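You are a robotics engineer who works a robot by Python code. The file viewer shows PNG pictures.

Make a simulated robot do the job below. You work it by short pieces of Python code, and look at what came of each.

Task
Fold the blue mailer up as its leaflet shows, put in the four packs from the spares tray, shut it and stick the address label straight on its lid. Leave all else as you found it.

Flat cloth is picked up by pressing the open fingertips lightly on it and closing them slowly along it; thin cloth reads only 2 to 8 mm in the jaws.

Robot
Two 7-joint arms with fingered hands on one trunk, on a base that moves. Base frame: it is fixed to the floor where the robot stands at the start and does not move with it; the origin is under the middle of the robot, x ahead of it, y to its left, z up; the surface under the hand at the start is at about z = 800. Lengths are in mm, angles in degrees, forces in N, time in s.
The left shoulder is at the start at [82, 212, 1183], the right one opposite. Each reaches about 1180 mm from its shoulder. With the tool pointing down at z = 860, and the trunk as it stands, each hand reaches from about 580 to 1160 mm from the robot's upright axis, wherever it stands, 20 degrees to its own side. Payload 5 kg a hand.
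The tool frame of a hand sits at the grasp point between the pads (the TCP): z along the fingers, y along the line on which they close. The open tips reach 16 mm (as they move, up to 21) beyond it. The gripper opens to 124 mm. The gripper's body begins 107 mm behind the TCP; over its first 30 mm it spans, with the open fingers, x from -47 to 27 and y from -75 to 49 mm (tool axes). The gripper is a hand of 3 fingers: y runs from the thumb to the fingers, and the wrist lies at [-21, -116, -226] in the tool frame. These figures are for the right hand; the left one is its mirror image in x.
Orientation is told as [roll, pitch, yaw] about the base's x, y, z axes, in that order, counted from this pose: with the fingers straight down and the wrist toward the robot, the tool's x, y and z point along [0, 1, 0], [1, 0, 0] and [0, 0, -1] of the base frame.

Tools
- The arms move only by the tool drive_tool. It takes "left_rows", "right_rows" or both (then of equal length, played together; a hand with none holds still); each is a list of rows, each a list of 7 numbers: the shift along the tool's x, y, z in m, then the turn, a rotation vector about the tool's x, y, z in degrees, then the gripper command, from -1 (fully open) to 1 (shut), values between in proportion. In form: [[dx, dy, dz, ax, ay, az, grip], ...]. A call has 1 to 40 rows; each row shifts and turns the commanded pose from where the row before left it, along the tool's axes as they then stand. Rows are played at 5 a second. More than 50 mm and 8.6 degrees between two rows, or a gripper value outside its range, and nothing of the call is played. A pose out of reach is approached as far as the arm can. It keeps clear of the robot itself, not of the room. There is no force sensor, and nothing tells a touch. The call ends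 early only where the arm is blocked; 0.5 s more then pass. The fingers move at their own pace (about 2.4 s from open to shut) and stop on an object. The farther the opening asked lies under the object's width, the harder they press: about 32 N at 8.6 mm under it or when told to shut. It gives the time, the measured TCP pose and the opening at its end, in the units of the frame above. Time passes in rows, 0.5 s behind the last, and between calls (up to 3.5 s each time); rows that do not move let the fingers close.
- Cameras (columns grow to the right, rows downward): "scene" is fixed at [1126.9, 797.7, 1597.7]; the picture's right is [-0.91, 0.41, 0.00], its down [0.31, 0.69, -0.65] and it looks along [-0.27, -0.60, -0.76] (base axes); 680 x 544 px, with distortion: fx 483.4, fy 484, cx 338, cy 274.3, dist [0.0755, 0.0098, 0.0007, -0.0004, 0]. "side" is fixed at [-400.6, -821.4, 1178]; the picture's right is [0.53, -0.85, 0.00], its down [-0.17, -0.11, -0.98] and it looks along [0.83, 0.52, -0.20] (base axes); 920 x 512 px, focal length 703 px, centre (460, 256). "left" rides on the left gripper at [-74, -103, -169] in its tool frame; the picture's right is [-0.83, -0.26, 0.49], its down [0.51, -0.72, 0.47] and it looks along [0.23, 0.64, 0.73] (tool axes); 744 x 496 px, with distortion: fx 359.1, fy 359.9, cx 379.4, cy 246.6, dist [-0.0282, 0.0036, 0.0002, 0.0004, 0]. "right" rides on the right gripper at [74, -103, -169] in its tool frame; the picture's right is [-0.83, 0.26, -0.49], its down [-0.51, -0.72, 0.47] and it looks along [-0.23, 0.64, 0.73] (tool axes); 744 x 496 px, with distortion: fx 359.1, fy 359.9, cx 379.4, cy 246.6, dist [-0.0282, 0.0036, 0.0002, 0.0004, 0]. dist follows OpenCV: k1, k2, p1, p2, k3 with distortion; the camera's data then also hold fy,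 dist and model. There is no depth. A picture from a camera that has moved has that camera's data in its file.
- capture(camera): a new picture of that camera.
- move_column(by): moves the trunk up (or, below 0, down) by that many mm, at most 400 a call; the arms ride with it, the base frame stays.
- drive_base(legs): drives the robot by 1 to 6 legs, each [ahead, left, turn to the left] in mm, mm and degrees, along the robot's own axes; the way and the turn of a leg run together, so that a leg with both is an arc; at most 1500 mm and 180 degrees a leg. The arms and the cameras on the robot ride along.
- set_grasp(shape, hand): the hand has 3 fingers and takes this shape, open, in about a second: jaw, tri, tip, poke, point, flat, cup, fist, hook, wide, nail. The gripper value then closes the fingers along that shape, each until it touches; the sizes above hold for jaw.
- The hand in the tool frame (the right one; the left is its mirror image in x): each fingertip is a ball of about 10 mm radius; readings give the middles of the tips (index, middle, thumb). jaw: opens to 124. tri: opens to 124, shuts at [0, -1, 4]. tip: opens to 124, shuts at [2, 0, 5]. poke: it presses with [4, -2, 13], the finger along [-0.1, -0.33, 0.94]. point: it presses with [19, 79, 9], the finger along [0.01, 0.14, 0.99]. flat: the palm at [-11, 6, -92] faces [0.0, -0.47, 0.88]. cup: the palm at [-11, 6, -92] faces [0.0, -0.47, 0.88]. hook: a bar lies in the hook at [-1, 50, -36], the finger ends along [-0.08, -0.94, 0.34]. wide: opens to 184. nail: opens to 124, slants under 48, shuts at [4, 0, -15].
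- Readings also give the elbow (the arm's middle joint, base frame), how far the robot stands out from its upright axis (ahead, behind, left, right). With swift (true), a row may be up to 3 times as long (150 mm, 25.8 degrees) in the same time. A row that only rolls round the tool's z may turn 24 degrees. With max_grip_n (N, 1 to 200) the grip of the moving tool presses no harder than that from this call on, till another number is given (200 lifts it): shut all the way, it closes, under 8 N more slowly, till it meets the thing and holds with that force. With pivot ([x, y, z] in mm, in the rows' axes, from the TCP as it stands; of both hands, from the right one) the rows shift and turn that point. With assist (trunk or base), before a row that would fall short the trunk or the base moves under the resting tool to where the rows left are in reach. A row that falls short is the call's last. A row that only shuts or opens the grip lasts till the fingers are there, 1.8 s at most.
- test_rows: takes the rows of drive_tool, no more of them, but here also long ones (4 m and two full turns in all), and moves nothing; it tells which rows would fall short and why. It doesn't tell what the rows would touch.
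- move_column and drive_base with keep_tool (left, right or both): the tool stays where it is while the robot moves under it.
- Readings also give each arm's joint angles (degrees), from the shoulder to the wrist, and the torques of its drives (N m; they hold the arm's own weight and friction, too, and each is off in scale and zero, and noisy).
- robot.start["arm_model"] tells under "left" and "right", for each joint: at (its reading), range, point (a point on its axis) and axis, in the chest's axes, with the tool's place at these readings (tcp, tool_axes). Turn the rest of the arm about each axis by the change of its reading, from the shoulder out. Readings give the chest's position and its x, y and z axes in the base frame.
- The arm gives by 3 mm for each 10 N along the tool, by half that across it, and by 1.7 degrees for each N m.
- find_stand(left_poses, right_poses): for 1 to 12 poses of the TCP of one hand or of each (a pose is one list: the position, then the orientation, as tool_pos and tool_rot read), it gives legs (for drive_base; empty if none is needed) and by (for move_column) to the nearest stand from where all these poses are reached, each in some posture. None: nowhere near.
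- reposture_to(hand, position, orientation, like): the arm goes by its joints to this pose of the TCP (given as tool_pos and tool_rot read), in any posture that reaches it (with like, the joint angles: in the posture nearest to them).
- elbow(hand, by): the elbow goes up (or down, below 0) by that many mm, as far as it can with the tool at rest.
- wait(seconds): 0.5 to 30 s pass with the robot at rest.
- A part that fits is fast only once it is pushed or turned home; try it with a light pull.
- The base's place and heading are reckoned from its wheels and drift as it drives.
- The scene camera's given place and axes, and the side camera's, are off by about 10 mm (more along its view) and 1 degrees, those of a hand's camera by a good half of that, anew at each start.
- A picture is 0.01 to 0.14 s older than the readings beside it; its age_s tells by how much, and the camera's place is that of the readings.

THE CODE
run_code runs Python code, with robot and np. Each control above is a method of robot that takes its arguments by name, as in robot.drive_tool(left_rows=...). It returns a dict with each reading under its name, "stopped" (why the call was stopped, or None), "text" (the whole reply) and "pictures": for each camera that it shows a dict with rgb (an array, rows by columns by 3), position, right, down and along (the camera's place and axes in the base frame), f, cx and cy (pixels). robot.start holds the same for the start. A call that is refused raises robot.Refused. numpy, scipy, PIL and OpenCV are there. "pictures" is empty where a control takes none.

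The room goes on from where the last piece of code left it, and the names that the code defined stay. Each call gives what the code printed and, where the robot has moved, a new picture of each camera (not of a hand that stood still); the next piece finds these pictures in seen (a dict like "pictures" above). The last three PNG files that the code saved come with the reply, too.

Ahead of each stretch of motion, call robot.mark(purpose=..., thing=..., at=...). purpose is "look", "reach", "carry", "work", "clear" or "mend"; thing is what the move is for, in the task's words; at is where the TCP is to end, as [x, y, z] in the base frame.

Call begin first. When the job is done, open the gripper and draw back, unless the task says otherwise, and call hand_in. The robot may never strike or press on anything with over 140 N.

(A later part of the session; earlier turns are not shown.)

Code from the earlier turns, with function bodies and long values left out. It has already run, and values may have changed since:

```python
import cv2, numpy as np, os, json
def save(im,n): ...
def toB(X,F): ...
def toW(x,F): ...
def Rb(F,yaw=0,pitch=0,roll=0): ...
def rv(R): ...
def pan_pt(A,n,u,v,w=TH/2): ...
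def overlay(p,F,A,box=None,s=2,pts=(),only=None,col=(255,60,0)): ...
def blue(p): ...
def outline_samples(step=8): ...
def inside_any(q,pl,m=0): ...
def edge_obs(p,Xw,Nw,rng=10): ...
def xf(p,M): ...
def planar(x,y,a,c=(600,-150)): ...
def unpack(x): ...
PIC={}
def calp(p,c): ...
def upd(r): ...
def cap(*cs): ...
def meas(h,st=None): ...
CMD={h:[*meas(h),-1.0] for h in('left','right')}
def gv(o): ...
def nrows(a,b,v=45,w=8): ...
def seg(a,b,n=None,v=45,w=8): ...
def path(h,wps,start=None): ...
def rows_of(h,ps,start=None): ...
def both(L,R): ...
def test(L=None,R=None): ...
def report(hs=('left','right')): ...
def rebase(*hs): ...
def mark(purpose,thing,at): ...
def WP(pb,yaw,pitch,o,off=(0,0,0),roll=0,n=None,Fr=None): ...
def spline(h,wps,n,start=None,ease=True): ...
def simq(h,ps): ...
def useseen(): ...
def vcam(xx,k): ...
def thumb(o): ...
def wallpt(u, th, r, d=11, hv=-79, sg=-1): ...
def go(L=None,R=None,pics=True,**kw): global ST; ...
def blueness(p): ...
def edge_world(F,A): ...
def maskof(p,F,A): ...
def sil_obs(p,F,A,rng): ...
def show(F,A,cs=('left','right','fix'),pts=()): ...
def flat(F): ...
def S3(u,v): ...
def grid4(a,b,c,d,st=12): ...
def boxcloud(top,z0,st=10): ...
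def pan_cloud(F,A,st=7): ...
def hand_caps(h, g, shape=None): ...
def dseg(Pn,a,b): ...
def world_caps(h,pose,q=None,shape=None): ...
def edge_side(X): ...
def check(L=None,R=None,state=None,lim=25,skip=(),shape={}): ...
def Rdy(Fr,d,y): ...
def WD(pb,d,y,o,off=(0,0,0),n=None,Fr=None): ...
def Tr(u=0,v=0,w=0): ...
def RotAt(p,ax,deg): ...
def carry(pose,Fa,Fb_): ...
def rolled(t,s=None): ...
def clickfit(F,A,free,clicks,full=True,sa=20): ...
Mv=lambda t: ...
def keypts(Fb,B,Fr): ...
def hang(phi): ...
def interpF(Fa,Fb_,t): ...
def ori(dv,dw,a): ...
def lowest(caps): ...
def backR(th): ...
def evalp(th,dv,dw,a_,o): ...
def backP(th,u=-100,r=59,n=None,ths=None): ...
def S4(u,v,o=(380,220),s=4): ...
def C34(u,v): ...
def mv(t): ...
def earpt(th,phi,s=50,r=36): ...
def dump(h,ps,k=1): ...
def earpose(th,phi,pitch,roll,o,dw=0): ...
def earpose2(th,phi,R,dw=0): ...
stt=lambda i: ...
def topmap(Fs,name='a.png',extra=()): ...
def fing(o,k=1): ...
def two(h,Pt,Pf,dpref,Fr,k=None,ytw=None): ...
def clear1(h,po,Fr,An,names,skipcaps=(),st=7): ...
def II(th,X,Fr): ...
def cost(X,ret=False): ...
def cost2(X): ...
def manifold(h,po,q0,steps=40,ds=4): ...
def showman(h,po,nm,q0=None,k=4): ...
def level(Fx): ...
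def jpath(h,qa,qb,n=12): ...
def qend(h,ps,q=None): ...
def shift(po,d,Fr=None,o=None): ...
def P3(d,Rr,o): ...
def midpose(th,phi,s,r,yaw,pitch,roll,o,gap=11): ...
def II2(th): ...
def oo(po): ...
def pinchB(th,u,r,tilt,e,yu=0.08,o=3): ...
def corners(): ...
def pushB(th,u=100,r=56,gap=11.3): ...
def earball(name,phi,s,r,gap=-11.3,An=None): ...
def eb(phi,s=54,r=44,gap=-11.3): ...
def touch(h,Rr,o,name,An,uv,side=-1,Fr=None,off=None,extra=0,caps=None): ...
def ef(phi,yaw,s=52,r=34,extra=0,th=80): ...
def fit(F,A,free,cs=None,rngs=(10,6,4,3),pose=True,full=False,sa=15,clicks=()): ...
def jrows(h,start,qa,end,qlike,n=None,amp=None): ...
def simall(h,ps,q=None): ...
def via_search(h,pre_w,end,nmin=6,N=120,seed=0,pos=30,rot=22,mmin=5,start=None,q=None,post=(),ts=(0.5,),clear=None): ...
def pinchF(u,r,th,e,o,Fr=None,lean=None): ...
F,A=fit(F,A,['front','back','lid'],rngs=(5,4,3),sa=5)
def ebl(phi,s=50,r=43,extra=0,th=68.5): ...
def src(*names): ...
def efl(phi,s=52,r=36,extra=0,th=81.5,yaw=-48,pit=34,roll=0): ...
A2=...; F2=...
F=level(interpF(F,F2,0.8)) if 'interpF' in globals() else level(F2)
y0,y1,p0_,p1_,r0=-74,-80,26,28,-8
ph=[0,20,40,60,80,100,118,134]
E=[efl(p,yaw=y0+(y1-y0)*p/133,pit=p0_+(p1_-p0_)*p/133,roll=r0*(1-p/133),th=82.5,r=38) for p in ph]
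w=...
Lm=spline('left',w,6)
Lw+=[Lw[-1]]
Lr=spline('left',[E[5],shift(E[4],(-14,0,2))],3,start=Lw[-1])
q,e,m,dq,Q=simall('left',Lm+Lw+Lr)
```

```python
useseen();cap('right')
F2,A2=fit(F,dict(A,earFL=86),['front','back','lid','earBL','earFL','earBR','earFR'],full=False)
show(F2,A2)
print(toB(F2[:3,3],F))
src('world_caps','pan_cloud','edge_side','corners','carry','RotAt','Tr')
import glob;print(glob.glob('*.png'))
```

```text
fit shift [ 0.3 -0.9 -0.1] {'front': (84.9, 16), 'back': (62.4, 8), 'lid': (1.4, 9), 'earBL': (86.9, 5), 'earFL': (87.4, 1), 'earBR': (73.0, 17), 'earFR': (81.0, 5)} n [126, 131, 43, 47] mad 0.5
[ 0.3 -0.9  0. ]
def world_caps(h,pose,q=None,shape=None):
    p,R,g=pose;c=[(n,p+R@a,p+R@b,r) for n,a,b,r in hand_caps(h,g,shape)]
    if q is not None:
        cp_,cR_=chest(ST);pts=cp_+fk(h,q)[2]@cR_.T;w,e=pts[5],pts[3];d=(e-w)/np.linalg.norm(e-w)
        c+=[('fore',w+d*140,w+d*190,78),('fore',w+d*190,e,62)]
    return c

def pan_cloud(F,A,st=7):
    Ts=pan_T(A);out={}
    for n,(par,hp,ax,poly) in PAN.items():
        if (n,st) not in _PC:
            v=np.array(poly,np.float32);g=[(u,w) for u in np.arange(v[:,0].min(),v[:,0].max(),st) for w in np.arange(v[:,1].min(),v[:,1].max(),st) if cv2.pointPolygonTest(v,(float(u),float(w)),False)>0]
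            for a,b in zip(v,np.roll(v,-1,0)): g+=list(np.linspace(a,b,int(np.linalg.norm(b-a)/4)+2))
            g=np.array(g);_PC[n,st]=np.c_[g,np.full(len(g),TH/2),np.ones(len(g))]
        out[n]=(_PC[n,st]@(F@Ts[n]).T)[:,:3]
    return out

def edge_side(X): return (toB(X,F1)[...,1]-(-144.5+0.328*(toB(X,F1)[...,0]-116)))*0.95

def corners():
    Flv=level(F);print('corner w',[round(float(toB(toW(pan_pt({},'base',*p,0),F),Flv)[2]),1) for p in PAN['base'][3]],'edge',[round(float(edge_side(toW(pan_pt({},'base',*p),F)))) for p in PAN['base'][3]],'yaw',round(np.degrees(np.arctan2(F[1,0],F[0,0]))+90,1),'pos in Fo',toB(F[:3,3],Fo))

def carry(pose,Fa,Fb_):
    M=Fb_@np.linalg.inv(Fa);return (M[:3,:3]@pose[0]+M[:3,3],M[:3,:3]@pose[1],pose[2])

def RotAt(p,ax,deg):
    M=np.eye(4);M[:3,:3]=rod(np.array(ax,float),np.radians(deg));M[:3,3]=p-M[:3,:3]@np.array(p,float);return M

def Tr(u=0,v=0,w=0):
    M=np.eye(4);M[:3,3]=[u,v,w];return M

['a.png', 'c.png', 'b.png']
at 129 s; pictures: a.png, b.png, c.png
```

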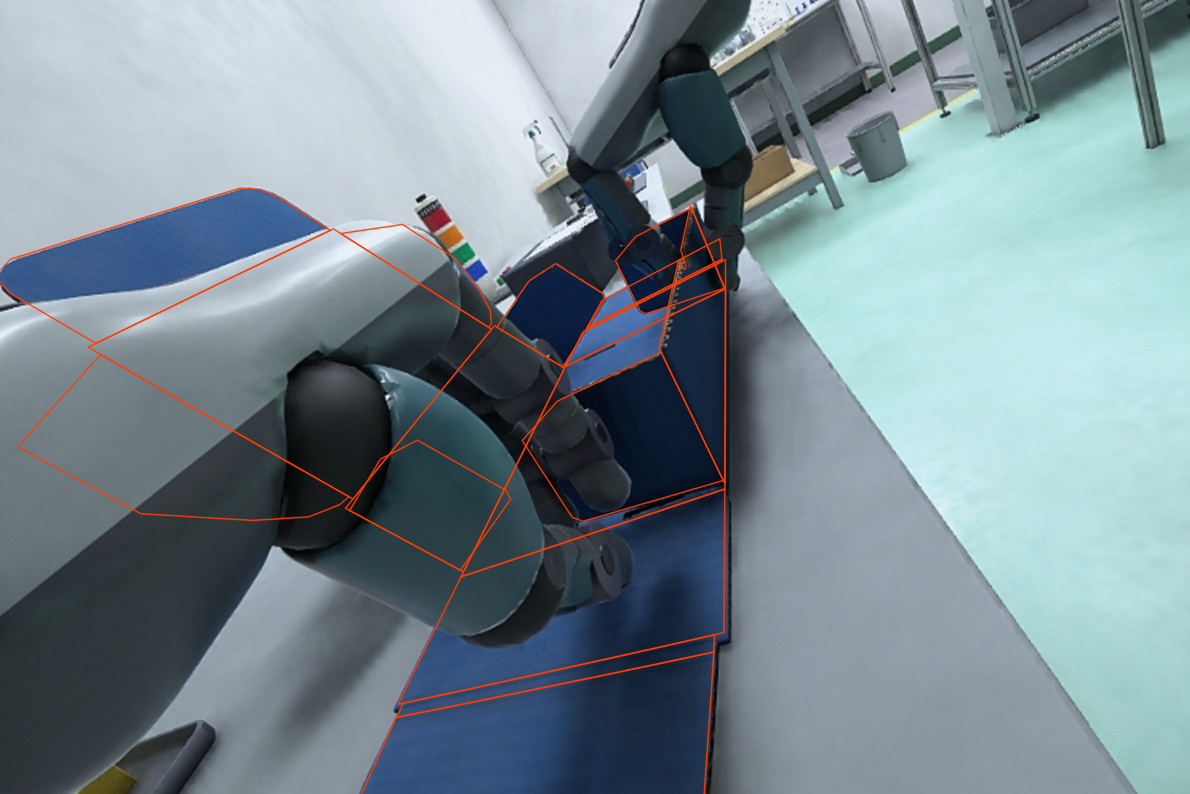

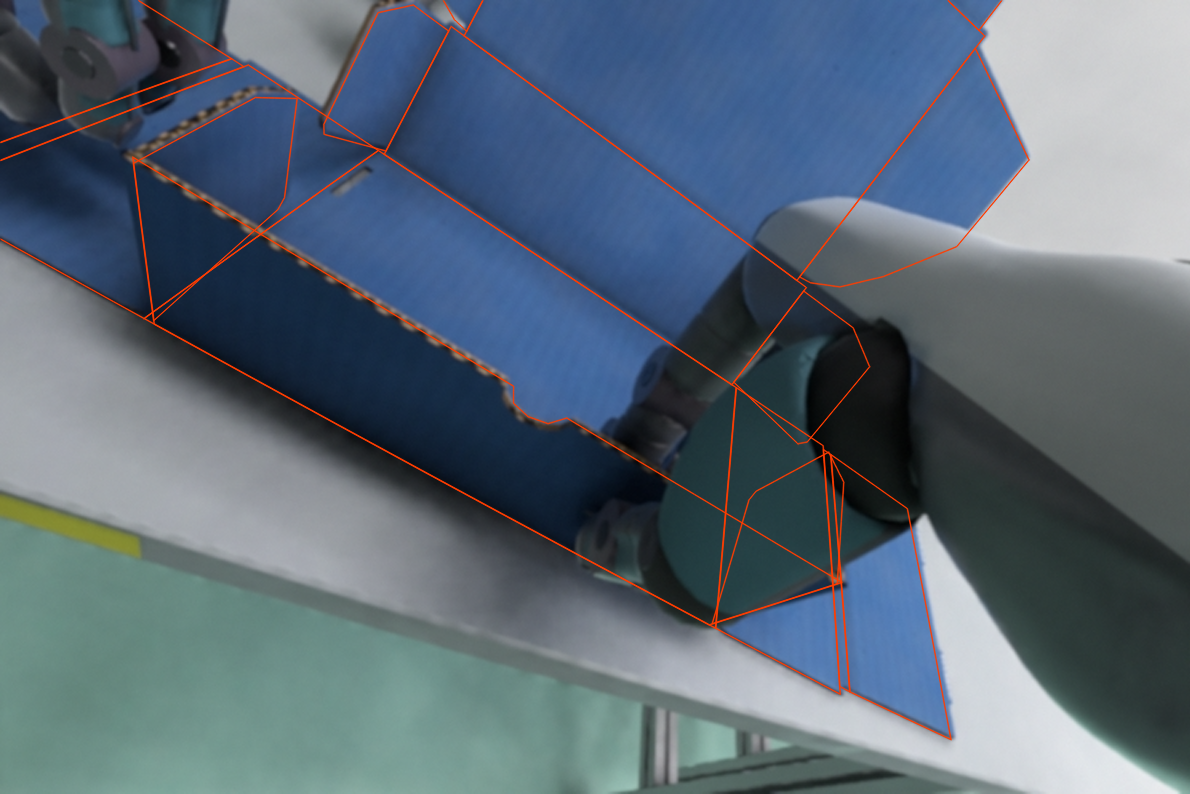

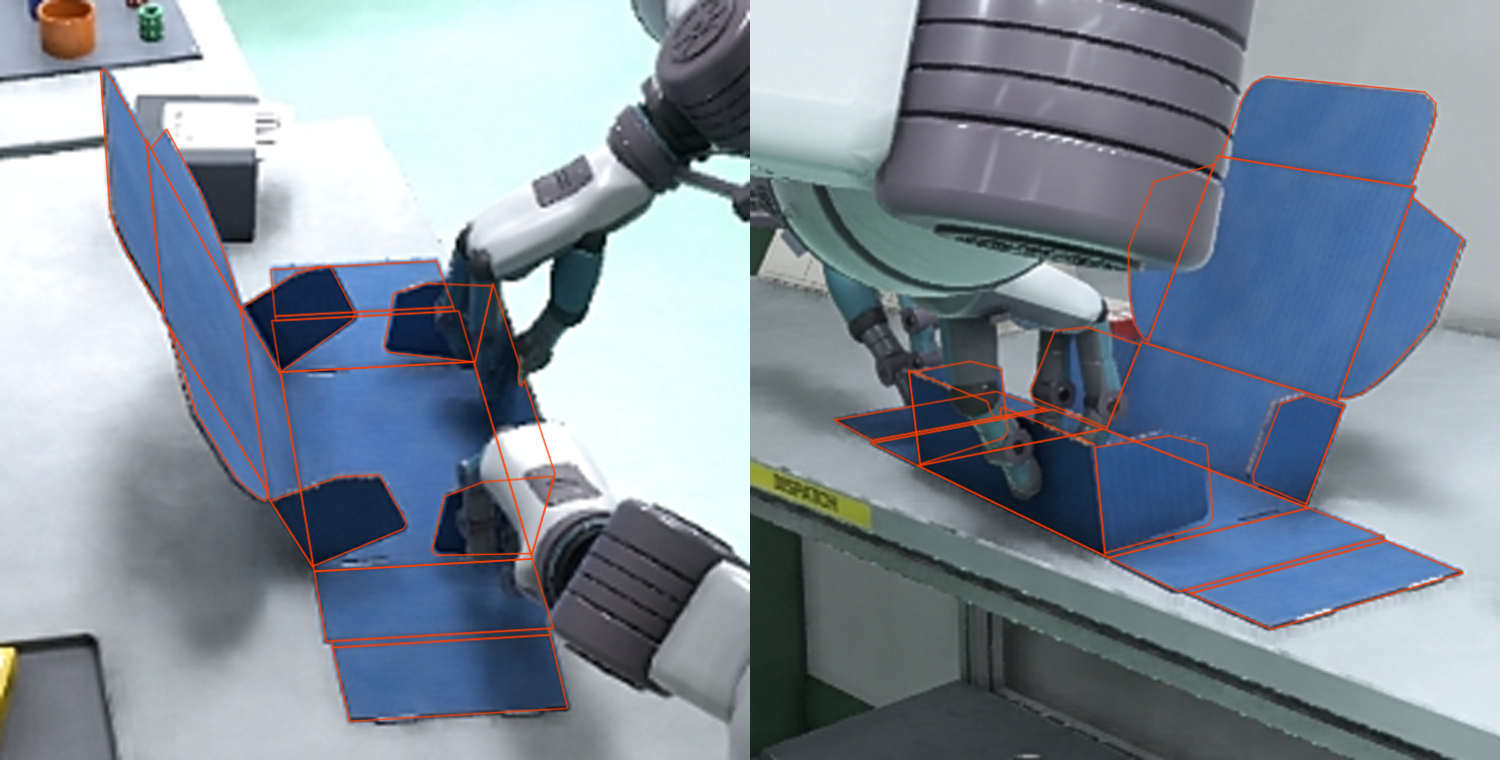

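```python
F=level(F2);A.update(front=84,back=62.3,lid=1.5,earBL=87,earFL=87,earBR=75,earFR=85)
mL=np.array([-1,1,1.])
def TB(h,ball,yaw,pit,o,roll=0,Fr=None):
    return WP(ball,yaw,pit,o,off=thumb(o)*(mL if h=='left' else 1),roll=roll,Fr=Fr)
beta=14
Ft=F@RotAt([0,79,0],[-1,0,0],beta)
print(toB(toW([0,-79,0],Ft),F))
Rhold=tuple(CMD['right']);Rm_=(meas('right')[0],Rhold[1],Rhold[2])
Rfree=shift(Rhold,(0,0,2.3))
Rt=[carry(Rfree,F,F@RotAt([0,79,0],[-1,0,0],b)) for b in (2,6,10,13,beta)]
pre=TB('left',(-300,-50,15),-80,35,70);sc=TB('left',(-258,-50,15),-80,35,70)
La=spline('left',[TB('left',(-250,-50,38),-80,31,45),TB('left',(-292,-50,27),-80,34,66),pre],7)
Ra=[Rhold]*3+Rt
dump(0,La);dump(0,Ra)
sts=[F]*3+[F@RotAt([0,79,0],[-1,0,0],b) for b in (2,6,10,13,beta)]
check(La,Ra,lambda i:(sts[i],A),skip=('front',))
print(sorted([(round(float(v),1),k) for k,v in clear1('left',sc,Ft,A,['innerL','spineL','sideL']).items()])[:5])
for o in(6,40,70,124): print(o,[(n,np.round(a).tolist(),np.round(b).tolist(),r) for n,a,b,r in hand_caps('left',gv(o),None)][:12])
```

```text
[  0.  -74.3  38.2]
0 [-183.2  -43.3   50.2] d [ 47.   6. -88.] y [86. 20. 47.] g 0.77
1 [-196.9  -44.2   55.1] d [ 48.   7. -87.] y [85. 18. 48.] g 0.6
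2 [-212.7  -44.7   58.4] d [ 50.   8. -86.] y [85. 16. 50.] g 0.41
3 [-229.6  -44.8   59. ] d [ 51.   9. -85.] y [84. 15. 52.] g 0.22
4 [-247.2  -44.1   57.6] d [ 54.   9. -84.] y [83. 15. 54.] g 0.06
5 [-259.3  -43.5   54.8] d [ 55.  10. -83.] y [82. 14. 56.] g -0.07
6 [-265.2  -43.3   45.1] d [ 56.  10. -82.] y [81. 14. 57.] g -0.13
0 [ 48.2 -82.4  35.7] d [  0.  10. -99.] y [ 0. 99. 10.] g 1.0
1 [ 48.2 -82.4  35.7] d [  0.  10. -99.] y [ 0. 99. 10.] g 1.0
2 [ 48.2 -82.4  35.7] d [  0.  10. -99.] y [ 0. 99. 10.] g 1.0
3 [ 48.2 -81.   43.6] d [   0.    7. -100.] y [  0. 100.   7.] g 1.0
4 [ 48.2 -77.6  54.7] d [   0.   -0. -100.] y [  0. 100.   0.] g 1.0
5 [ 48.2 -73.4  65.5] d [   0.   -7. -100.] y [  0. 100.  -7.] g 1.0
6 [ 48.2 -69.7  73.4] d [  0. -12. -99.] y [  0.  99. -12.] g 1.0
7 [ 48.2 -68.4  75.9] d [  0. -14. -99.] y [  0.  99. -14.] g 1.0
  near ('left', 'thb', 'table') 5.8 row 6
  joints {'left': (22, 6, array([ 37.,  74., -23., 113., 142., -41., -82.])), 'right': (11, 2, array([ 113.,   45., -102.,  133.,   30.,  -77.,   88.]))} {'left': array([ 37.,  74., -23., 113., 142., -41., -82.]), 'right': array([120.,  42., -98., 126.,  56., -76.,  78.])}
[(-10.0, ('thb', 7, 'innerL')), (-9.4, ('thb', 8, 'innerL')), (20.2, ('thb', 7, 'table')), (22.0, ('thb', 6, 'innerL')), (23.2, ('idx', 2, 'sideL'))]
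6 [('idx', [-8.0, 42.0, -100.0], [-8.0, 40.0, -40.0], 12), ('idx', [-8.0, 40.0, -40.0], [-8.0, 27.0, -10.0], 11), ('idx', [-8.0, 27.0, -10.0], [-8.0, 12.0, 4.0], 9.5), ('mid', [16.0, 42.0, -100.0], [16.0, 40.0, -40.0], 12), ('mid', [16.0, 40.0, -40.0], [16.0, 27.0, -10.0], 11), ('mid', [16.0, 27.0, -10.0], [16.0, 12.0, 4.0], 9.5), ('thb', [-10.0, -32.0, -112.0], [-5.0, -46.0, -62.0], 17), ('thb', [-3.0, -46.0, -62.0], [-1.0, -29.0, -18.0], 12), ('thb', [-1.0, -29.0, -18.0], [-0.0, -14.0, 4.0], 10), ('palm', [-4.0, -65.0, -143.0], [-6.0, 30.0, -107.0], 21), ('palm', [22.0, -65.0, -143.0], [16.0, 30.0, -107.0], 21), ('flange', [21.0, -72.0, -167.0], [21.0, -90.0, -190.0], 40)]
40 [('idx', [-8.0, 42.0, -100.0], [-8.0, 53.0, -42.0], 12), ('idx', [-8.0, 53.0, -42.0], [-8.0, 42.0, -11.0], 11), ('idx', [-8.0, 42.0, -11.0], [-8.0, 30.0, 4.0], 9.5), ('mid', [16.0, 42.0, -100.0], [16.0, 53.0, -42.0], 12), ('mid', [16.0, 53.0, -42.0], [16.0, 42.0, -11.0], 11), ('mid', [16.0, 42.0, -11.0], [16.0, 30.0, 4.0], 9.5), ('thb', [-10.0, -32.0, -112.0], [-5.0, -50.0, -63.0], 17), ('thb', [-3.0, -50.0, -63.0], [-1.0, -43.0, -20.0], 12), ('thb', [-1.0, -43.0, -20.0], [-0.0, -31.0, 4.0], 10), ('palm', [-4.0, -65.0, -143.0], [-6.0, 30.0, -107.0], 21), ('palm', [22.0, -65.0, -143.0], [16.0, 30.0, -107.0], 21), ('flange', [21.0, -72.0, -167.0], [21.0, -90.0, -190.0], 40)]
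70 [('idx', [-8.0, 42.0, -100.0], [-8.0, 62.0, -44.0], 12), ('idx', [-8.0, 62.0, -44.0], [-8.0, 55.0, -12.0], 11), ('idx', [-8.0, 55.0, -12.0], [-8.0, 44.0, 4.0], 9.5), ('mid', [16.0, 42.0, -100.0], [16.0, 62.0, -44.0], 12), ('mid', [16.0, 62.0, -44.0], [16.0, 55.0, -12.0], 11), ('mid', [16.0, 55.0, -12.0], [16.0, 44.0, 4.0], 9.5), ('thb', [-10.0, -32.0, -112.0], [-5.0, -51.0, -64.0], 17), ('thb', [-3.0, -51.0, -64.0], [-1.0, -51.0, -23.0], 12), ('thb', [-1.0, -51.0, -23.0], [-0.0, -46.0, 4.0], 10), ('palm', [-4.0, -65.0, -143.0], [-6.0, 30.0, -107.0], 21), ('palm', [22.0, -65.0, -143.0], [16.0, 30.0, -107.0], 21), ('flange', [21.0, -72.0, -167.0], [21.0, -90.0, -190.0], 40)]
124 [('idx', [-8.0, 42.0, -100.0], [-8.0, 77.0, -47.0], 12), ('idx', [-8.0, 77.0, -47.0], [-8.0, 79.0, -14.0], 11), ('idx', [-8.0, 79.0, -14.0], [-8.0, 72.0, 4.0], 9.5), ('mid', [16.0, 42.0, -100.0], [16.0, 77.0, -47.0], 12), ('mid', [16.0, 77.0, -47.0], [16.0, 79.0, -14.0], 11), ('mid', [16.0, 79.0, -14.0], [16.0, 72.0, 4.0], 9.5), ('thb', [-10.0, -32.0, -112.0], [-5.0, -52.0, -65.0], 17), ('thb', [-3.0, -52.0, -65.0], [-1.0, -63.0, -26.0], 12), ('thb', [-1.0, -63.0, -26.0], [-0.0, -73.0, 4.0], 10), ('palm', [-4.0, -65.0, -143.0], [-6.0, 30.0, -107.0], 21), ('palm', [22.0, -65.0, -143.0], [16.0, 30.0, -107.0], 21), ('flange', [21.0, -72.0, -167.0], [21.0, -90.0, -190.0], 40)]
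at 129 s; pictures: none, as the robot has not moved
```

```python
oS=44
pre=TB('left',(-298,-50,15),-78,39,oS)
La=spline('left',[TB('left',(-250,-50,42),-79,33,30),TB('left',(-290,-50,30),-78,37,oS),pre],7)
check(La,Ra,lambda i:(sts[i],A),skip=('front',))
for u in(-285,-275,-268,-260):
    print(u,sorted([(round(float(v),1),k) for k,v in clear1('left',TB('left',(u,-50,15),-78,39,oS),Ft,A,['innerL','spineL','sideL']).items()])[:4])
def AS(th,al,s='L',**k): return dict(A,**{'side'+s:th,'spine'+s:al/2,'inner'+s:al/2},**k)
def tl(th,al,d,v,yaw,pit,o=oS,extra=0,Fr=None):
    Fr=F if Fr is None else Fr
    return touch('left',Rb(F,yaw,pit,0),o,'innerL',AS(th,al),(-202.5-d,v),off=thumb(o)*mL,extra=extra,Fr=Fr)
keys=[(12,3,55,-48,-78,39),(25,10,50,-42,-79,38),(42,20,46,-32,-80,37),(60,32,43,-22,-81,36),(76,44,42,-12,-82,35),(88,56,42,-6,-83,34),(90,72,44,-4,-84,33)]
K=[tl(*k) for k in keys]
for k,po in zip(keys,K):
    b=toB(po[0]+po[1]@(thumb(oS)*mL),F);print(k[:3],b,'rad',round(np.hypot(b[0]+122.5,b[2]-1.3)),sorted([(round(float(v),1),kk) for kk,v in clear1('left',po,F,AS(*k[:2]),['innerL','spineL','sideL','earBL','earFL','wingL']).items()])[:4])
ps=spline('left',K,12,start=pre);check(La+ps,None)
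```

```text
near ('left', 'thb', 'table') 5.8 row 6
  joints {'left': (16, 7, array([ 30.,  74., -18., 112., 148., -40., -90.])), 'right': (11, 2, array([ 113.,   45., -102.,  133.,   30.,  -77.,   88.]))} {'left': array([ 30.,  74., -18., 112., 148., -40., -90.]), 'right': array([120.,  42., -98., 126.,  56., -76.,  78.])}
-285 [(9.7, ('thb', 8, 'innerL')), (11.9, ('idx', 2, 'innerL')), (13.3, ('thb', 7, 'table')), (17.4, ('mid', 5, 'innerL'))]
-275 [(5.3, ('thb', 8, 'innerL')), (11.8, ('idx', 2, 'innerL')), (12.8, ('thb', 7, 'innerL')), (13.3, ('thb', 7, 'table'))]
-268 [(2.3, ('thb', 8, 'innerL')), (6.1, ('thb', 7, 'innerL')), (11.8, ('idx', 2, 'innerL')), (13.3, ('thb', 7, 'table'))]
-260 [(-1.0, ('thb', 7, 'innerL')), (-1.0, ('thb', 8, 'innerL')), (11.8, ('idx', 2, 'innerL')), (12.6, ('idx', 2, 'spineL'))]
(12, 3, 55) [-269.4  -48.   -25.9] rad 149 [(-27.7, ('thb', 7, 'table')), (-8.5, ('mid', 5, 'innerL')), (-7.0, ('idx', 2, 'innerL')), (-4.0, ('thb', 6, 'table'))]
(25, 10, 50) [-270.1  -42.    14.8] rad 148 [(-8.1, ('idx', 2, 'innerL')), (-7.1, ('mid', 5, 'innerL')), (4.3, ('mid', 4, 'innerL')), (6.6, ('idx', 1, 'innerL'))]
(42, 20, 46) [-255.7  -32.    67.8] rad 149 [(-9.2, ('mid', 5, 'innerL')), (-5.4, ('idx', 2, 'innerL')), (-0.8, ('mid', 4, 'innerL')), (2.5, ('idx', 1, 'innerL'))]
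(60, 32, 43) [-170.2  -22.   114.3] rad 123 [(0.0, ('thb', 8, 'innerL')), (21.3, ('thb', 7, 'innerL')), (28.1, ('mid', 5, 'innerL')), (31.8, ('idx', 2, 'innerL'))]
(76, 44, 42) [-127.6  -12.   120.4] rad 119 [(-0.3, ('thb', 8, 'innerL')), (21.0, ('mid', 5, 'innerL')), (23.9, ('idx', 2, 'innerL')), (24.6, ('thb', 7, 'innerL'))]
(88, 56, 42) [-94.5  -6.  113.6] rad 116 [(-0.3, ('thb', 8, 'innerL')), (23.0, ('thb', 7, 'innerL')), (24.3, ('mid', 5, 'innerL')), (26.3, ('idx', 2, 'innerL'))]
(90, 72, 44) [-80.2  -4.  103.6] rad 111 [(-0.0, ('thb', 8, 'innerL')), (18.9, ('thb', 7, 'innerL')), (28.8, ('thb', 7, 'spineL')), (30.0, ('thb', 8, 'spineL'))]
  near ('left', 'thb', 'table') -34.7 row 8
  near ('left', 'idx', 'table') 6.2 row 8
  near ('left', 'mid', 'table') 6.2 row 8
  joints {'left': (16, 6, array([ 30.,  74., -18., 112., 148., -40., -90.]))} {'left': array([ 75.,  55., -48., 114., 108., -40., -43.]), 'right': array([ 113.,   45., -102.,  133.,   30.,  -77.,   88.])}
at 129 s; pictures: none, as the robot has not moved
```

```python
mark('reach','blue mailer: left side wall (box tilted by its front wall)',pre[0])
go(La,Ra)
useseen() if False else None
```

```text
t 131.7
left B [-275.7  -47.5   37.6] err [-0.3 -2.8 -1.7] rot [ 0.2 -0.1 -0.2] open 43.1 q [27.0, 71.3, -13.1, 112.3, 144.1, -41.6, -86.8] elbow [-736. -447.  215.]
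   tips [[-247.0, -49.8, 54.1], [-251.8, -26.7, 55.3], [-298.0, -52.4, 13.2]] tool [[-8.1, 31.9, 4.6], [15.5, 32.6, 3.8], [-0.4, -33.1, 4.6]] tq [16.63, 27.2, 14.24, 2.3, 1.92, 0.45, -0.82]
right B [ 48.  -68.1  74.8] err [-0.2  0.4 -1.1] rot [-0.  -0.3 -0.2] open 0.0 q [119.7, 42.2, -97.5, 125.7, 55.6, -76.8, 78.3] elbow [ 476. -314.  366.]
   tips [[39.3, -65.3, 69.6], [63.9, -63.7, 69.4], [47.5, -80.6, 73.9]] tool [[8.7, 3.4, 4.7], [-15.9, 5.1, 4.8], [0.4, -12.3, 2.6]] tq [33.51, 0.78, 16.8, 1.98, -0.83, 0.27, 0.32]
at 132 s; pictures: scene, right, left, side
```

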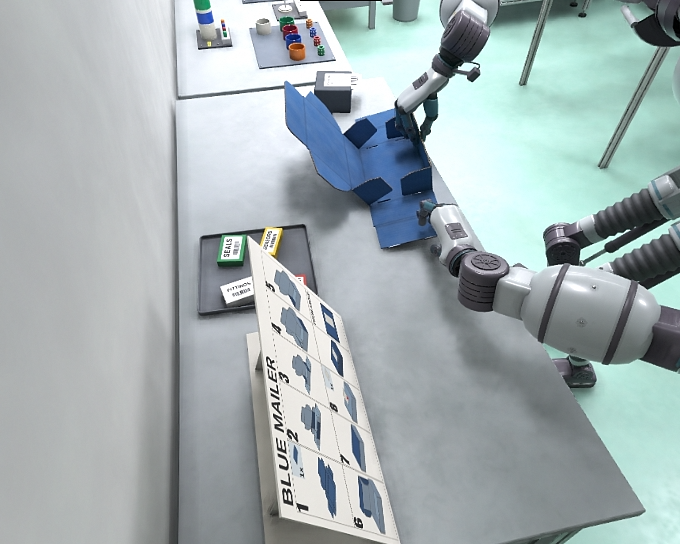

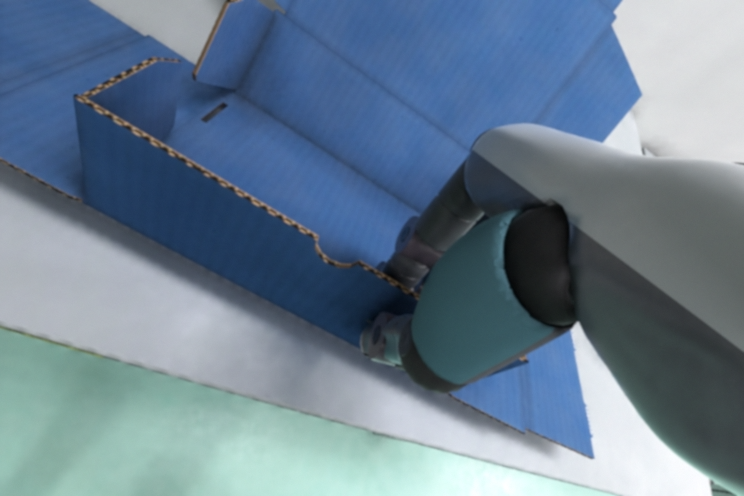

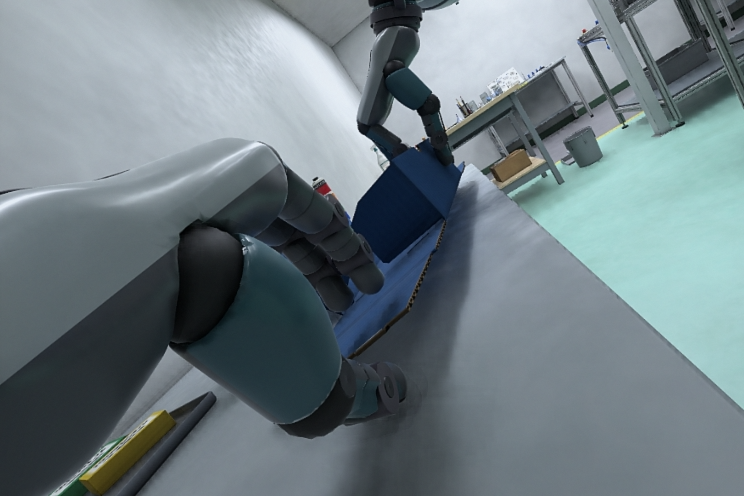

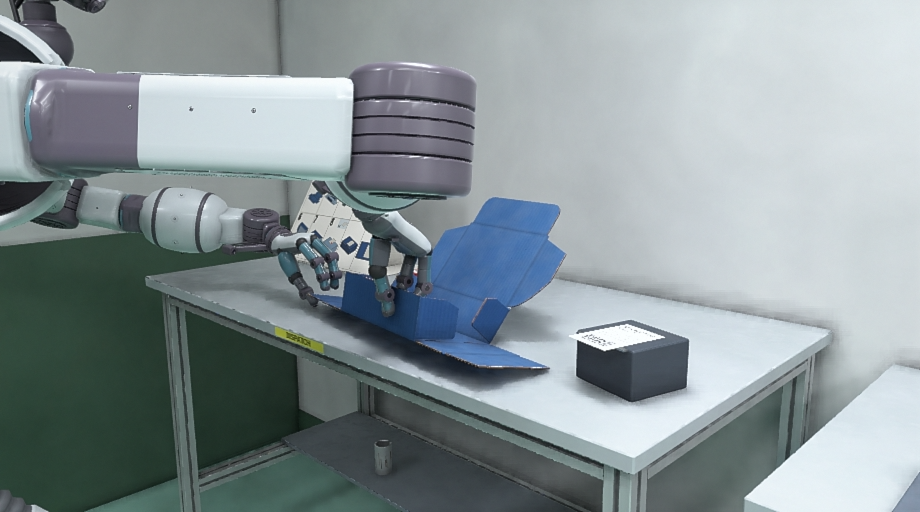

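```python
useseen()
F2,A2=fit(Ft,dict(A,sideL=0,sideR=0),['front','back','lid','sideL','sideR','spineL'],full=True)
show(F2,A2)
for v in(-72,-50,0,72): print(toB(toW(pan_pt(A2,'innerL',-273.5,v,0),F2),F))
```

```text
fit shift [ 0.6 -4.9 -1.3 -0.2 -0.7  0.7] {'front': (88.1, 69), 'back': (61.5, 8), 'lid': (3.3, 6), 'sideL': (4.9, 22), 'sideR': (-0.3, 28), 'spineL': (-7.1, 0)} n [139, 133, 52, 46] mad 0.33
[-271.6  -75.8   37.6]
[-271.9  -54.5   32.2]
[-272.5   -6.    20. ]
[-273.4   63.8    2.3]
at 132 s; pictures: a.png, b.png, c.png
```

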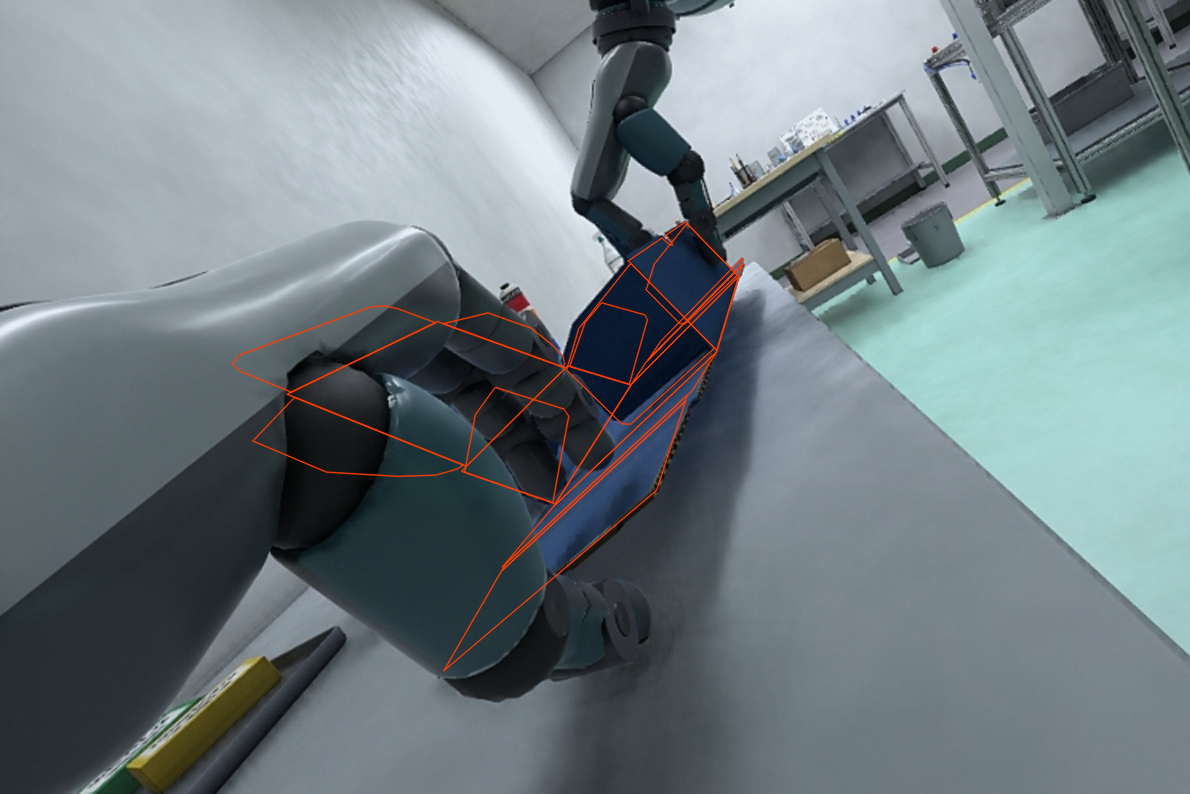

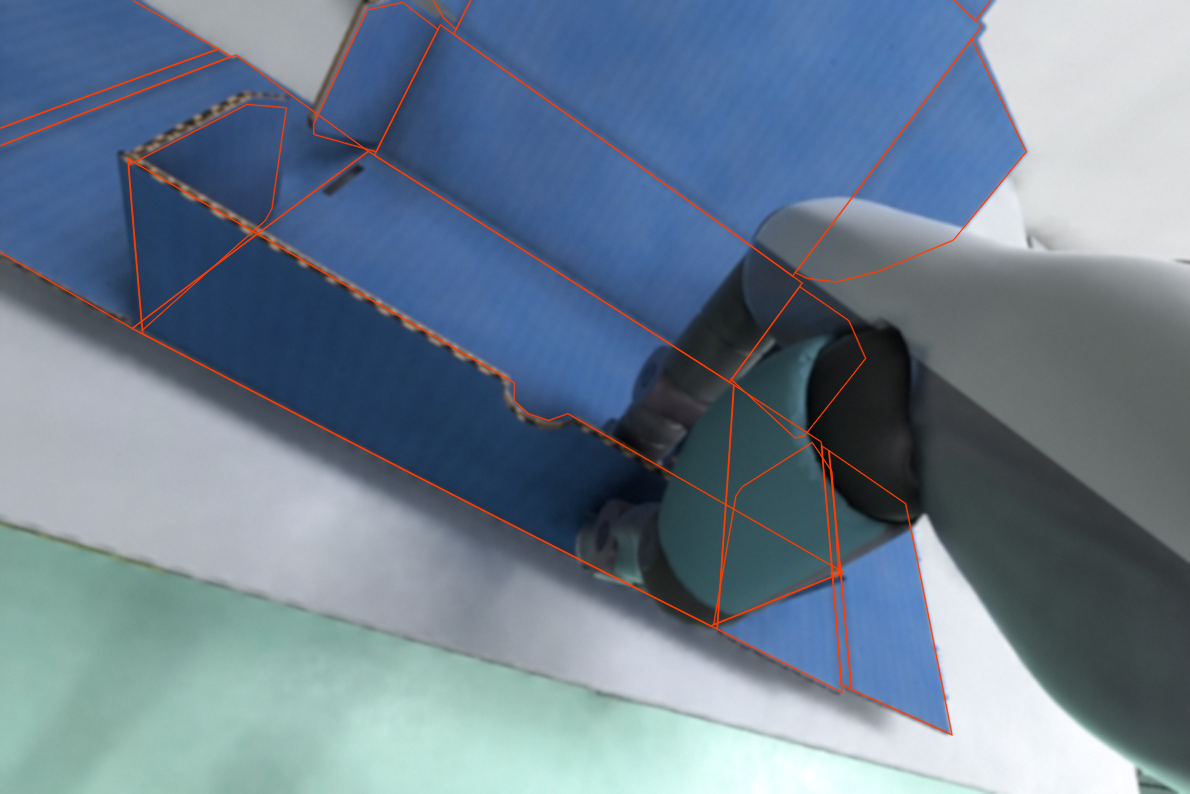

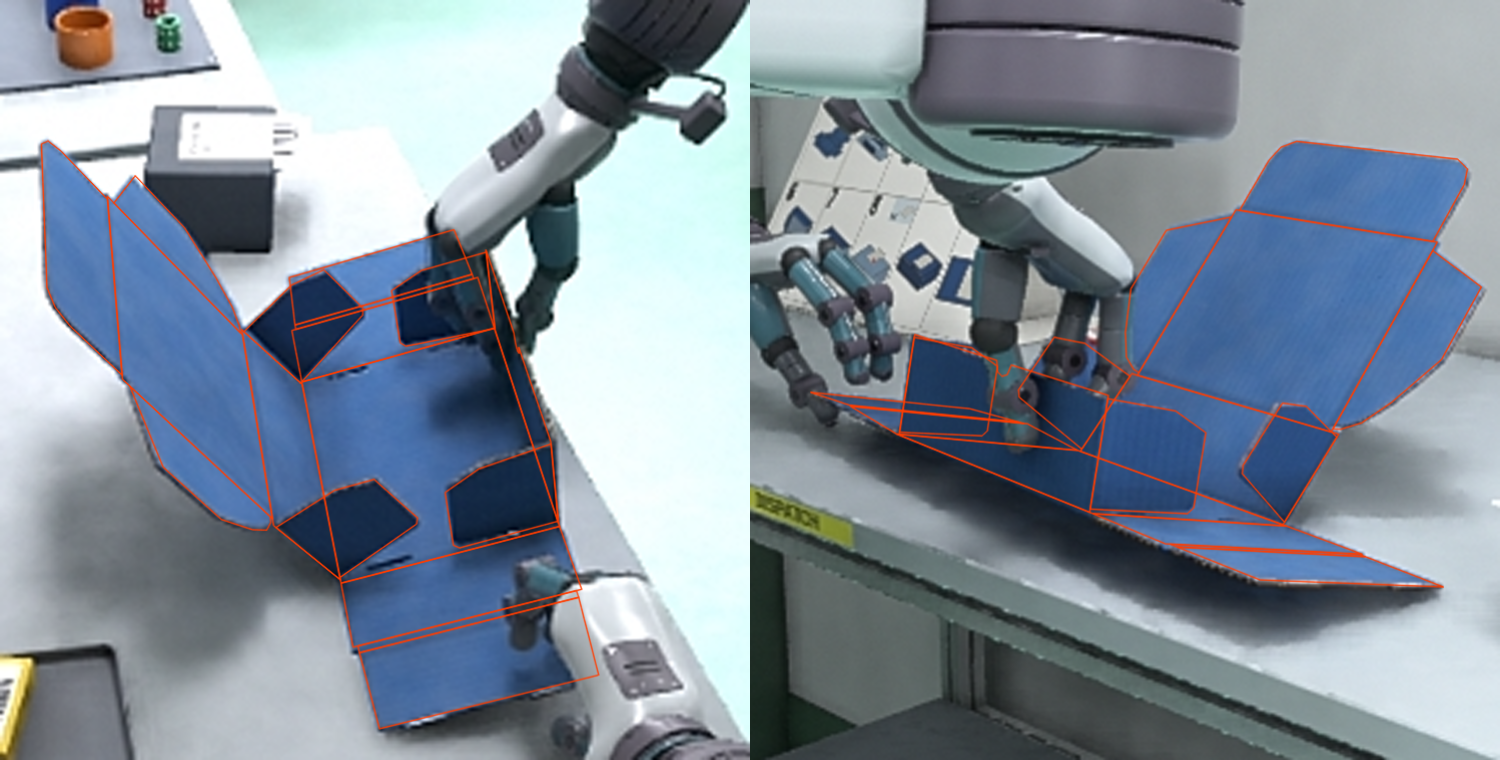

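```python
sc=TB('left',(-263,-50,17),-78,39,oS)
L1=seg(tuple(CMD['left']),sc,2)
wp=[TB('left',(-255,-49,32),-78,39,oS),TB('left',(-243,-44,56),-79,38,oS),TB('left',(-219,-34,84),-80,37,oS),TB('left',(-172,-22,112),-81,36,oS),TB('left',(-128,-12,119),-82,35,oS),TB('left',(-97,-6,113),-83,34,oS)]
L2=spline('left',wp,13,start=sc)
Rpress=shift(Rhold,(0,0,-2))
R1=[Rt[-1],Rt[-1],Rt[3],Rt[2],Rt[1],Rt[0],Rpress]
LL=L1+[sc]+L2
for i,po in enumerate(LL): print(i,toB(po[0]+po[1]@(thumb(oS)*mL),F))
check(LL,R1)
mark('work','blue mailer: raise the left side wall',LL[-1][0])
go(LL,R1)
```

```text
0 [-280.5  -50.    16. ]
1 [-263.  -50.   17.]
2 [-263.  -50.   17.]
3 [-257.5  -49.6   27.1]
4 [-251.4  -47.5   39.7]
5 [-244.2  -44.5   54.1]
6 [-234.1  -40.3   68.3]
7 [-221.5  -35.    81.8]
8 [-206.7  -30.    93.8]
9 [-189.8  -26.   104.8]
10 [-172.1  -22.   112. ]
11 [-154.3  -17.8  116. ]
12 [-136.9  -13.9  118.6]
13 [-121.3  -10.6  118.7]
14 [-107.9   -8.   116.3]
15 [-97.  -6. 113.]
  near ('left', 'thb', 'table') 6.8 row 0
  joints {'left': (22, 0, array([ 31.,  71., -16., 113., 142., -40., -84.])), 'right': (11, 15, array([ 113.,   45., -102.,  133.,   30.,  -77.,   89.]))} {'left': array([ 72.,  56., -44., 115., 109., -41., -43.]), 'right': array([ 113.,   45., -102.,  133.,   30.,  -77.,   89.])}
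t 135.5
left B [-73.5  -6.2 134.5] err [-1.5 -3.8 -0.7] rot [ 0.2  0.4 -0.4] open 44.5 q [71.4, 56.4, -43.3, 115.3, 108.4, -41.3, -42.5] elbow [-637. -280.  178.]
   tips [[-43.7, -11.0, 148.3], [-46.2, 12.5, 149.4], [-100.8, -7.8, 111.9]] tool [[-8.1, 31.9, 4.6], [15.5, 32.6, 3.8], [1.5, -35.2, 3.7]] tq [27.29, 8.94, 13.51, 2.16, 1.35, 2.01, -0.87]
right B [ 46.1 -81.   38.5] err [-2.1  1.4  4.8] rot [ 0.2  0.2 -0.2] open 0.0 q [113.5, 44.7, -101.5, 133.3, 30.5, -76.8, 88.6] elbow [ 493. -332.  324.]
   tips [[37.4, -77.1, 34.2], [61.7, -76.4, 33.7], [47.4, -92.8, 34.5]] tool [[8.7, 3.4, 4.7], [-15.6, 4.2, 5.2], [-1.3, -12.1, 2.7]] tq [25.05, 0.93, 10.93, 4.29, 0.18, 0.6, 0.16]
at 135 s; pictures: scene, right, left, side
```

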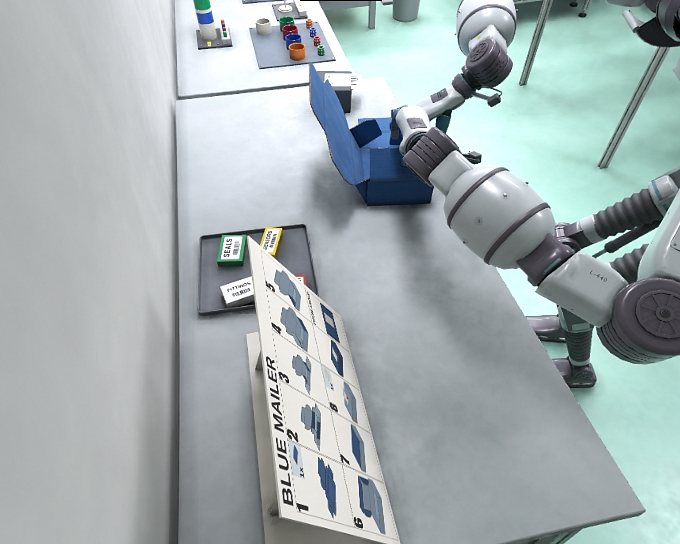

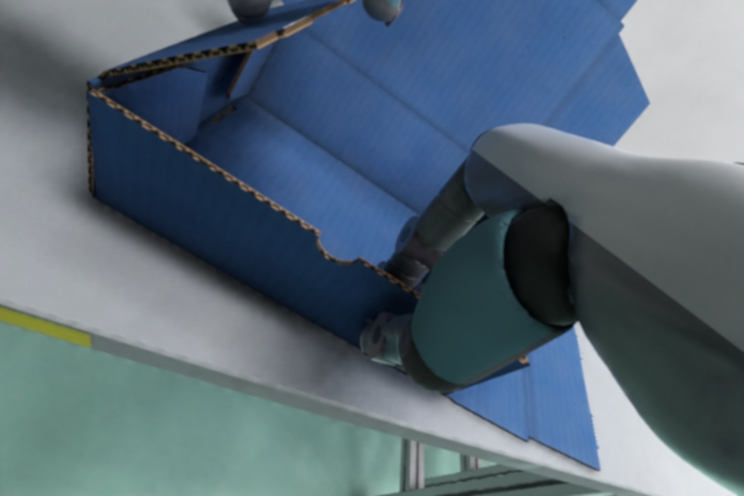

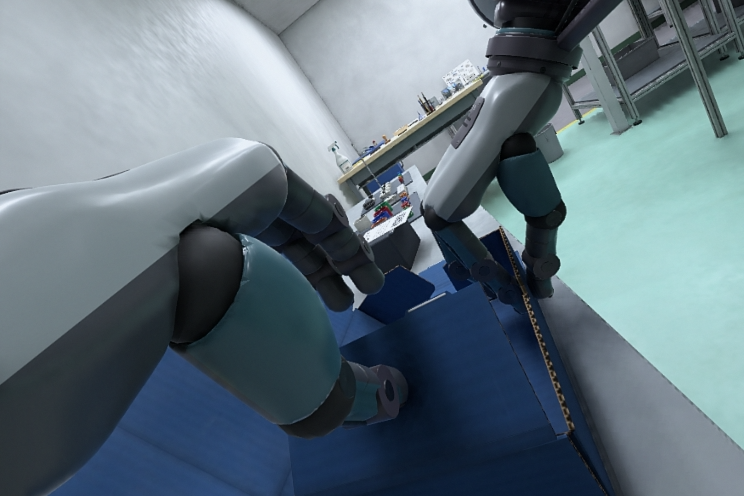

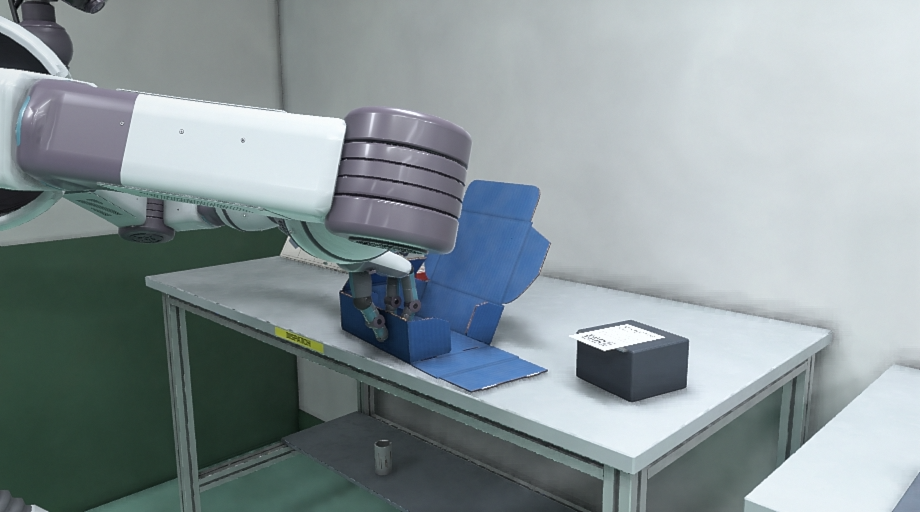

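```python
useseen()
F2,A2=fit(F,AS(90,55,earBL=100,earFL=90),['front','back','lid','sideL','innerL','earBL'],full=True,rngs=(14,10,6,4,3))
show(F2,A2,cs=('left','fix'))
im=cv2.resize(PIC['right']['rgb'][0:240,40:400],None,fx=3.5,fy=3.5,interpolation=cv2.INTER_CUBIC);im=(255*(im/255.)**0.6).astype(np.uint8);save(im,'c.png')
```

```text
fit shift [ 1.6 -3.  -0.7 -0.2 -0.4 -1.3] {'front': (88.4, 26), 'back': (61.4, 8), 'lid': (4.0, 6), 'sideL': (89.1, 17), 'innerL': (23.8, 21), 'earBL': (100.0, 1)} n [95, 158, 14, 64] mad 0.47
at 135 s; pictures: a.png, b.png, c.png
```

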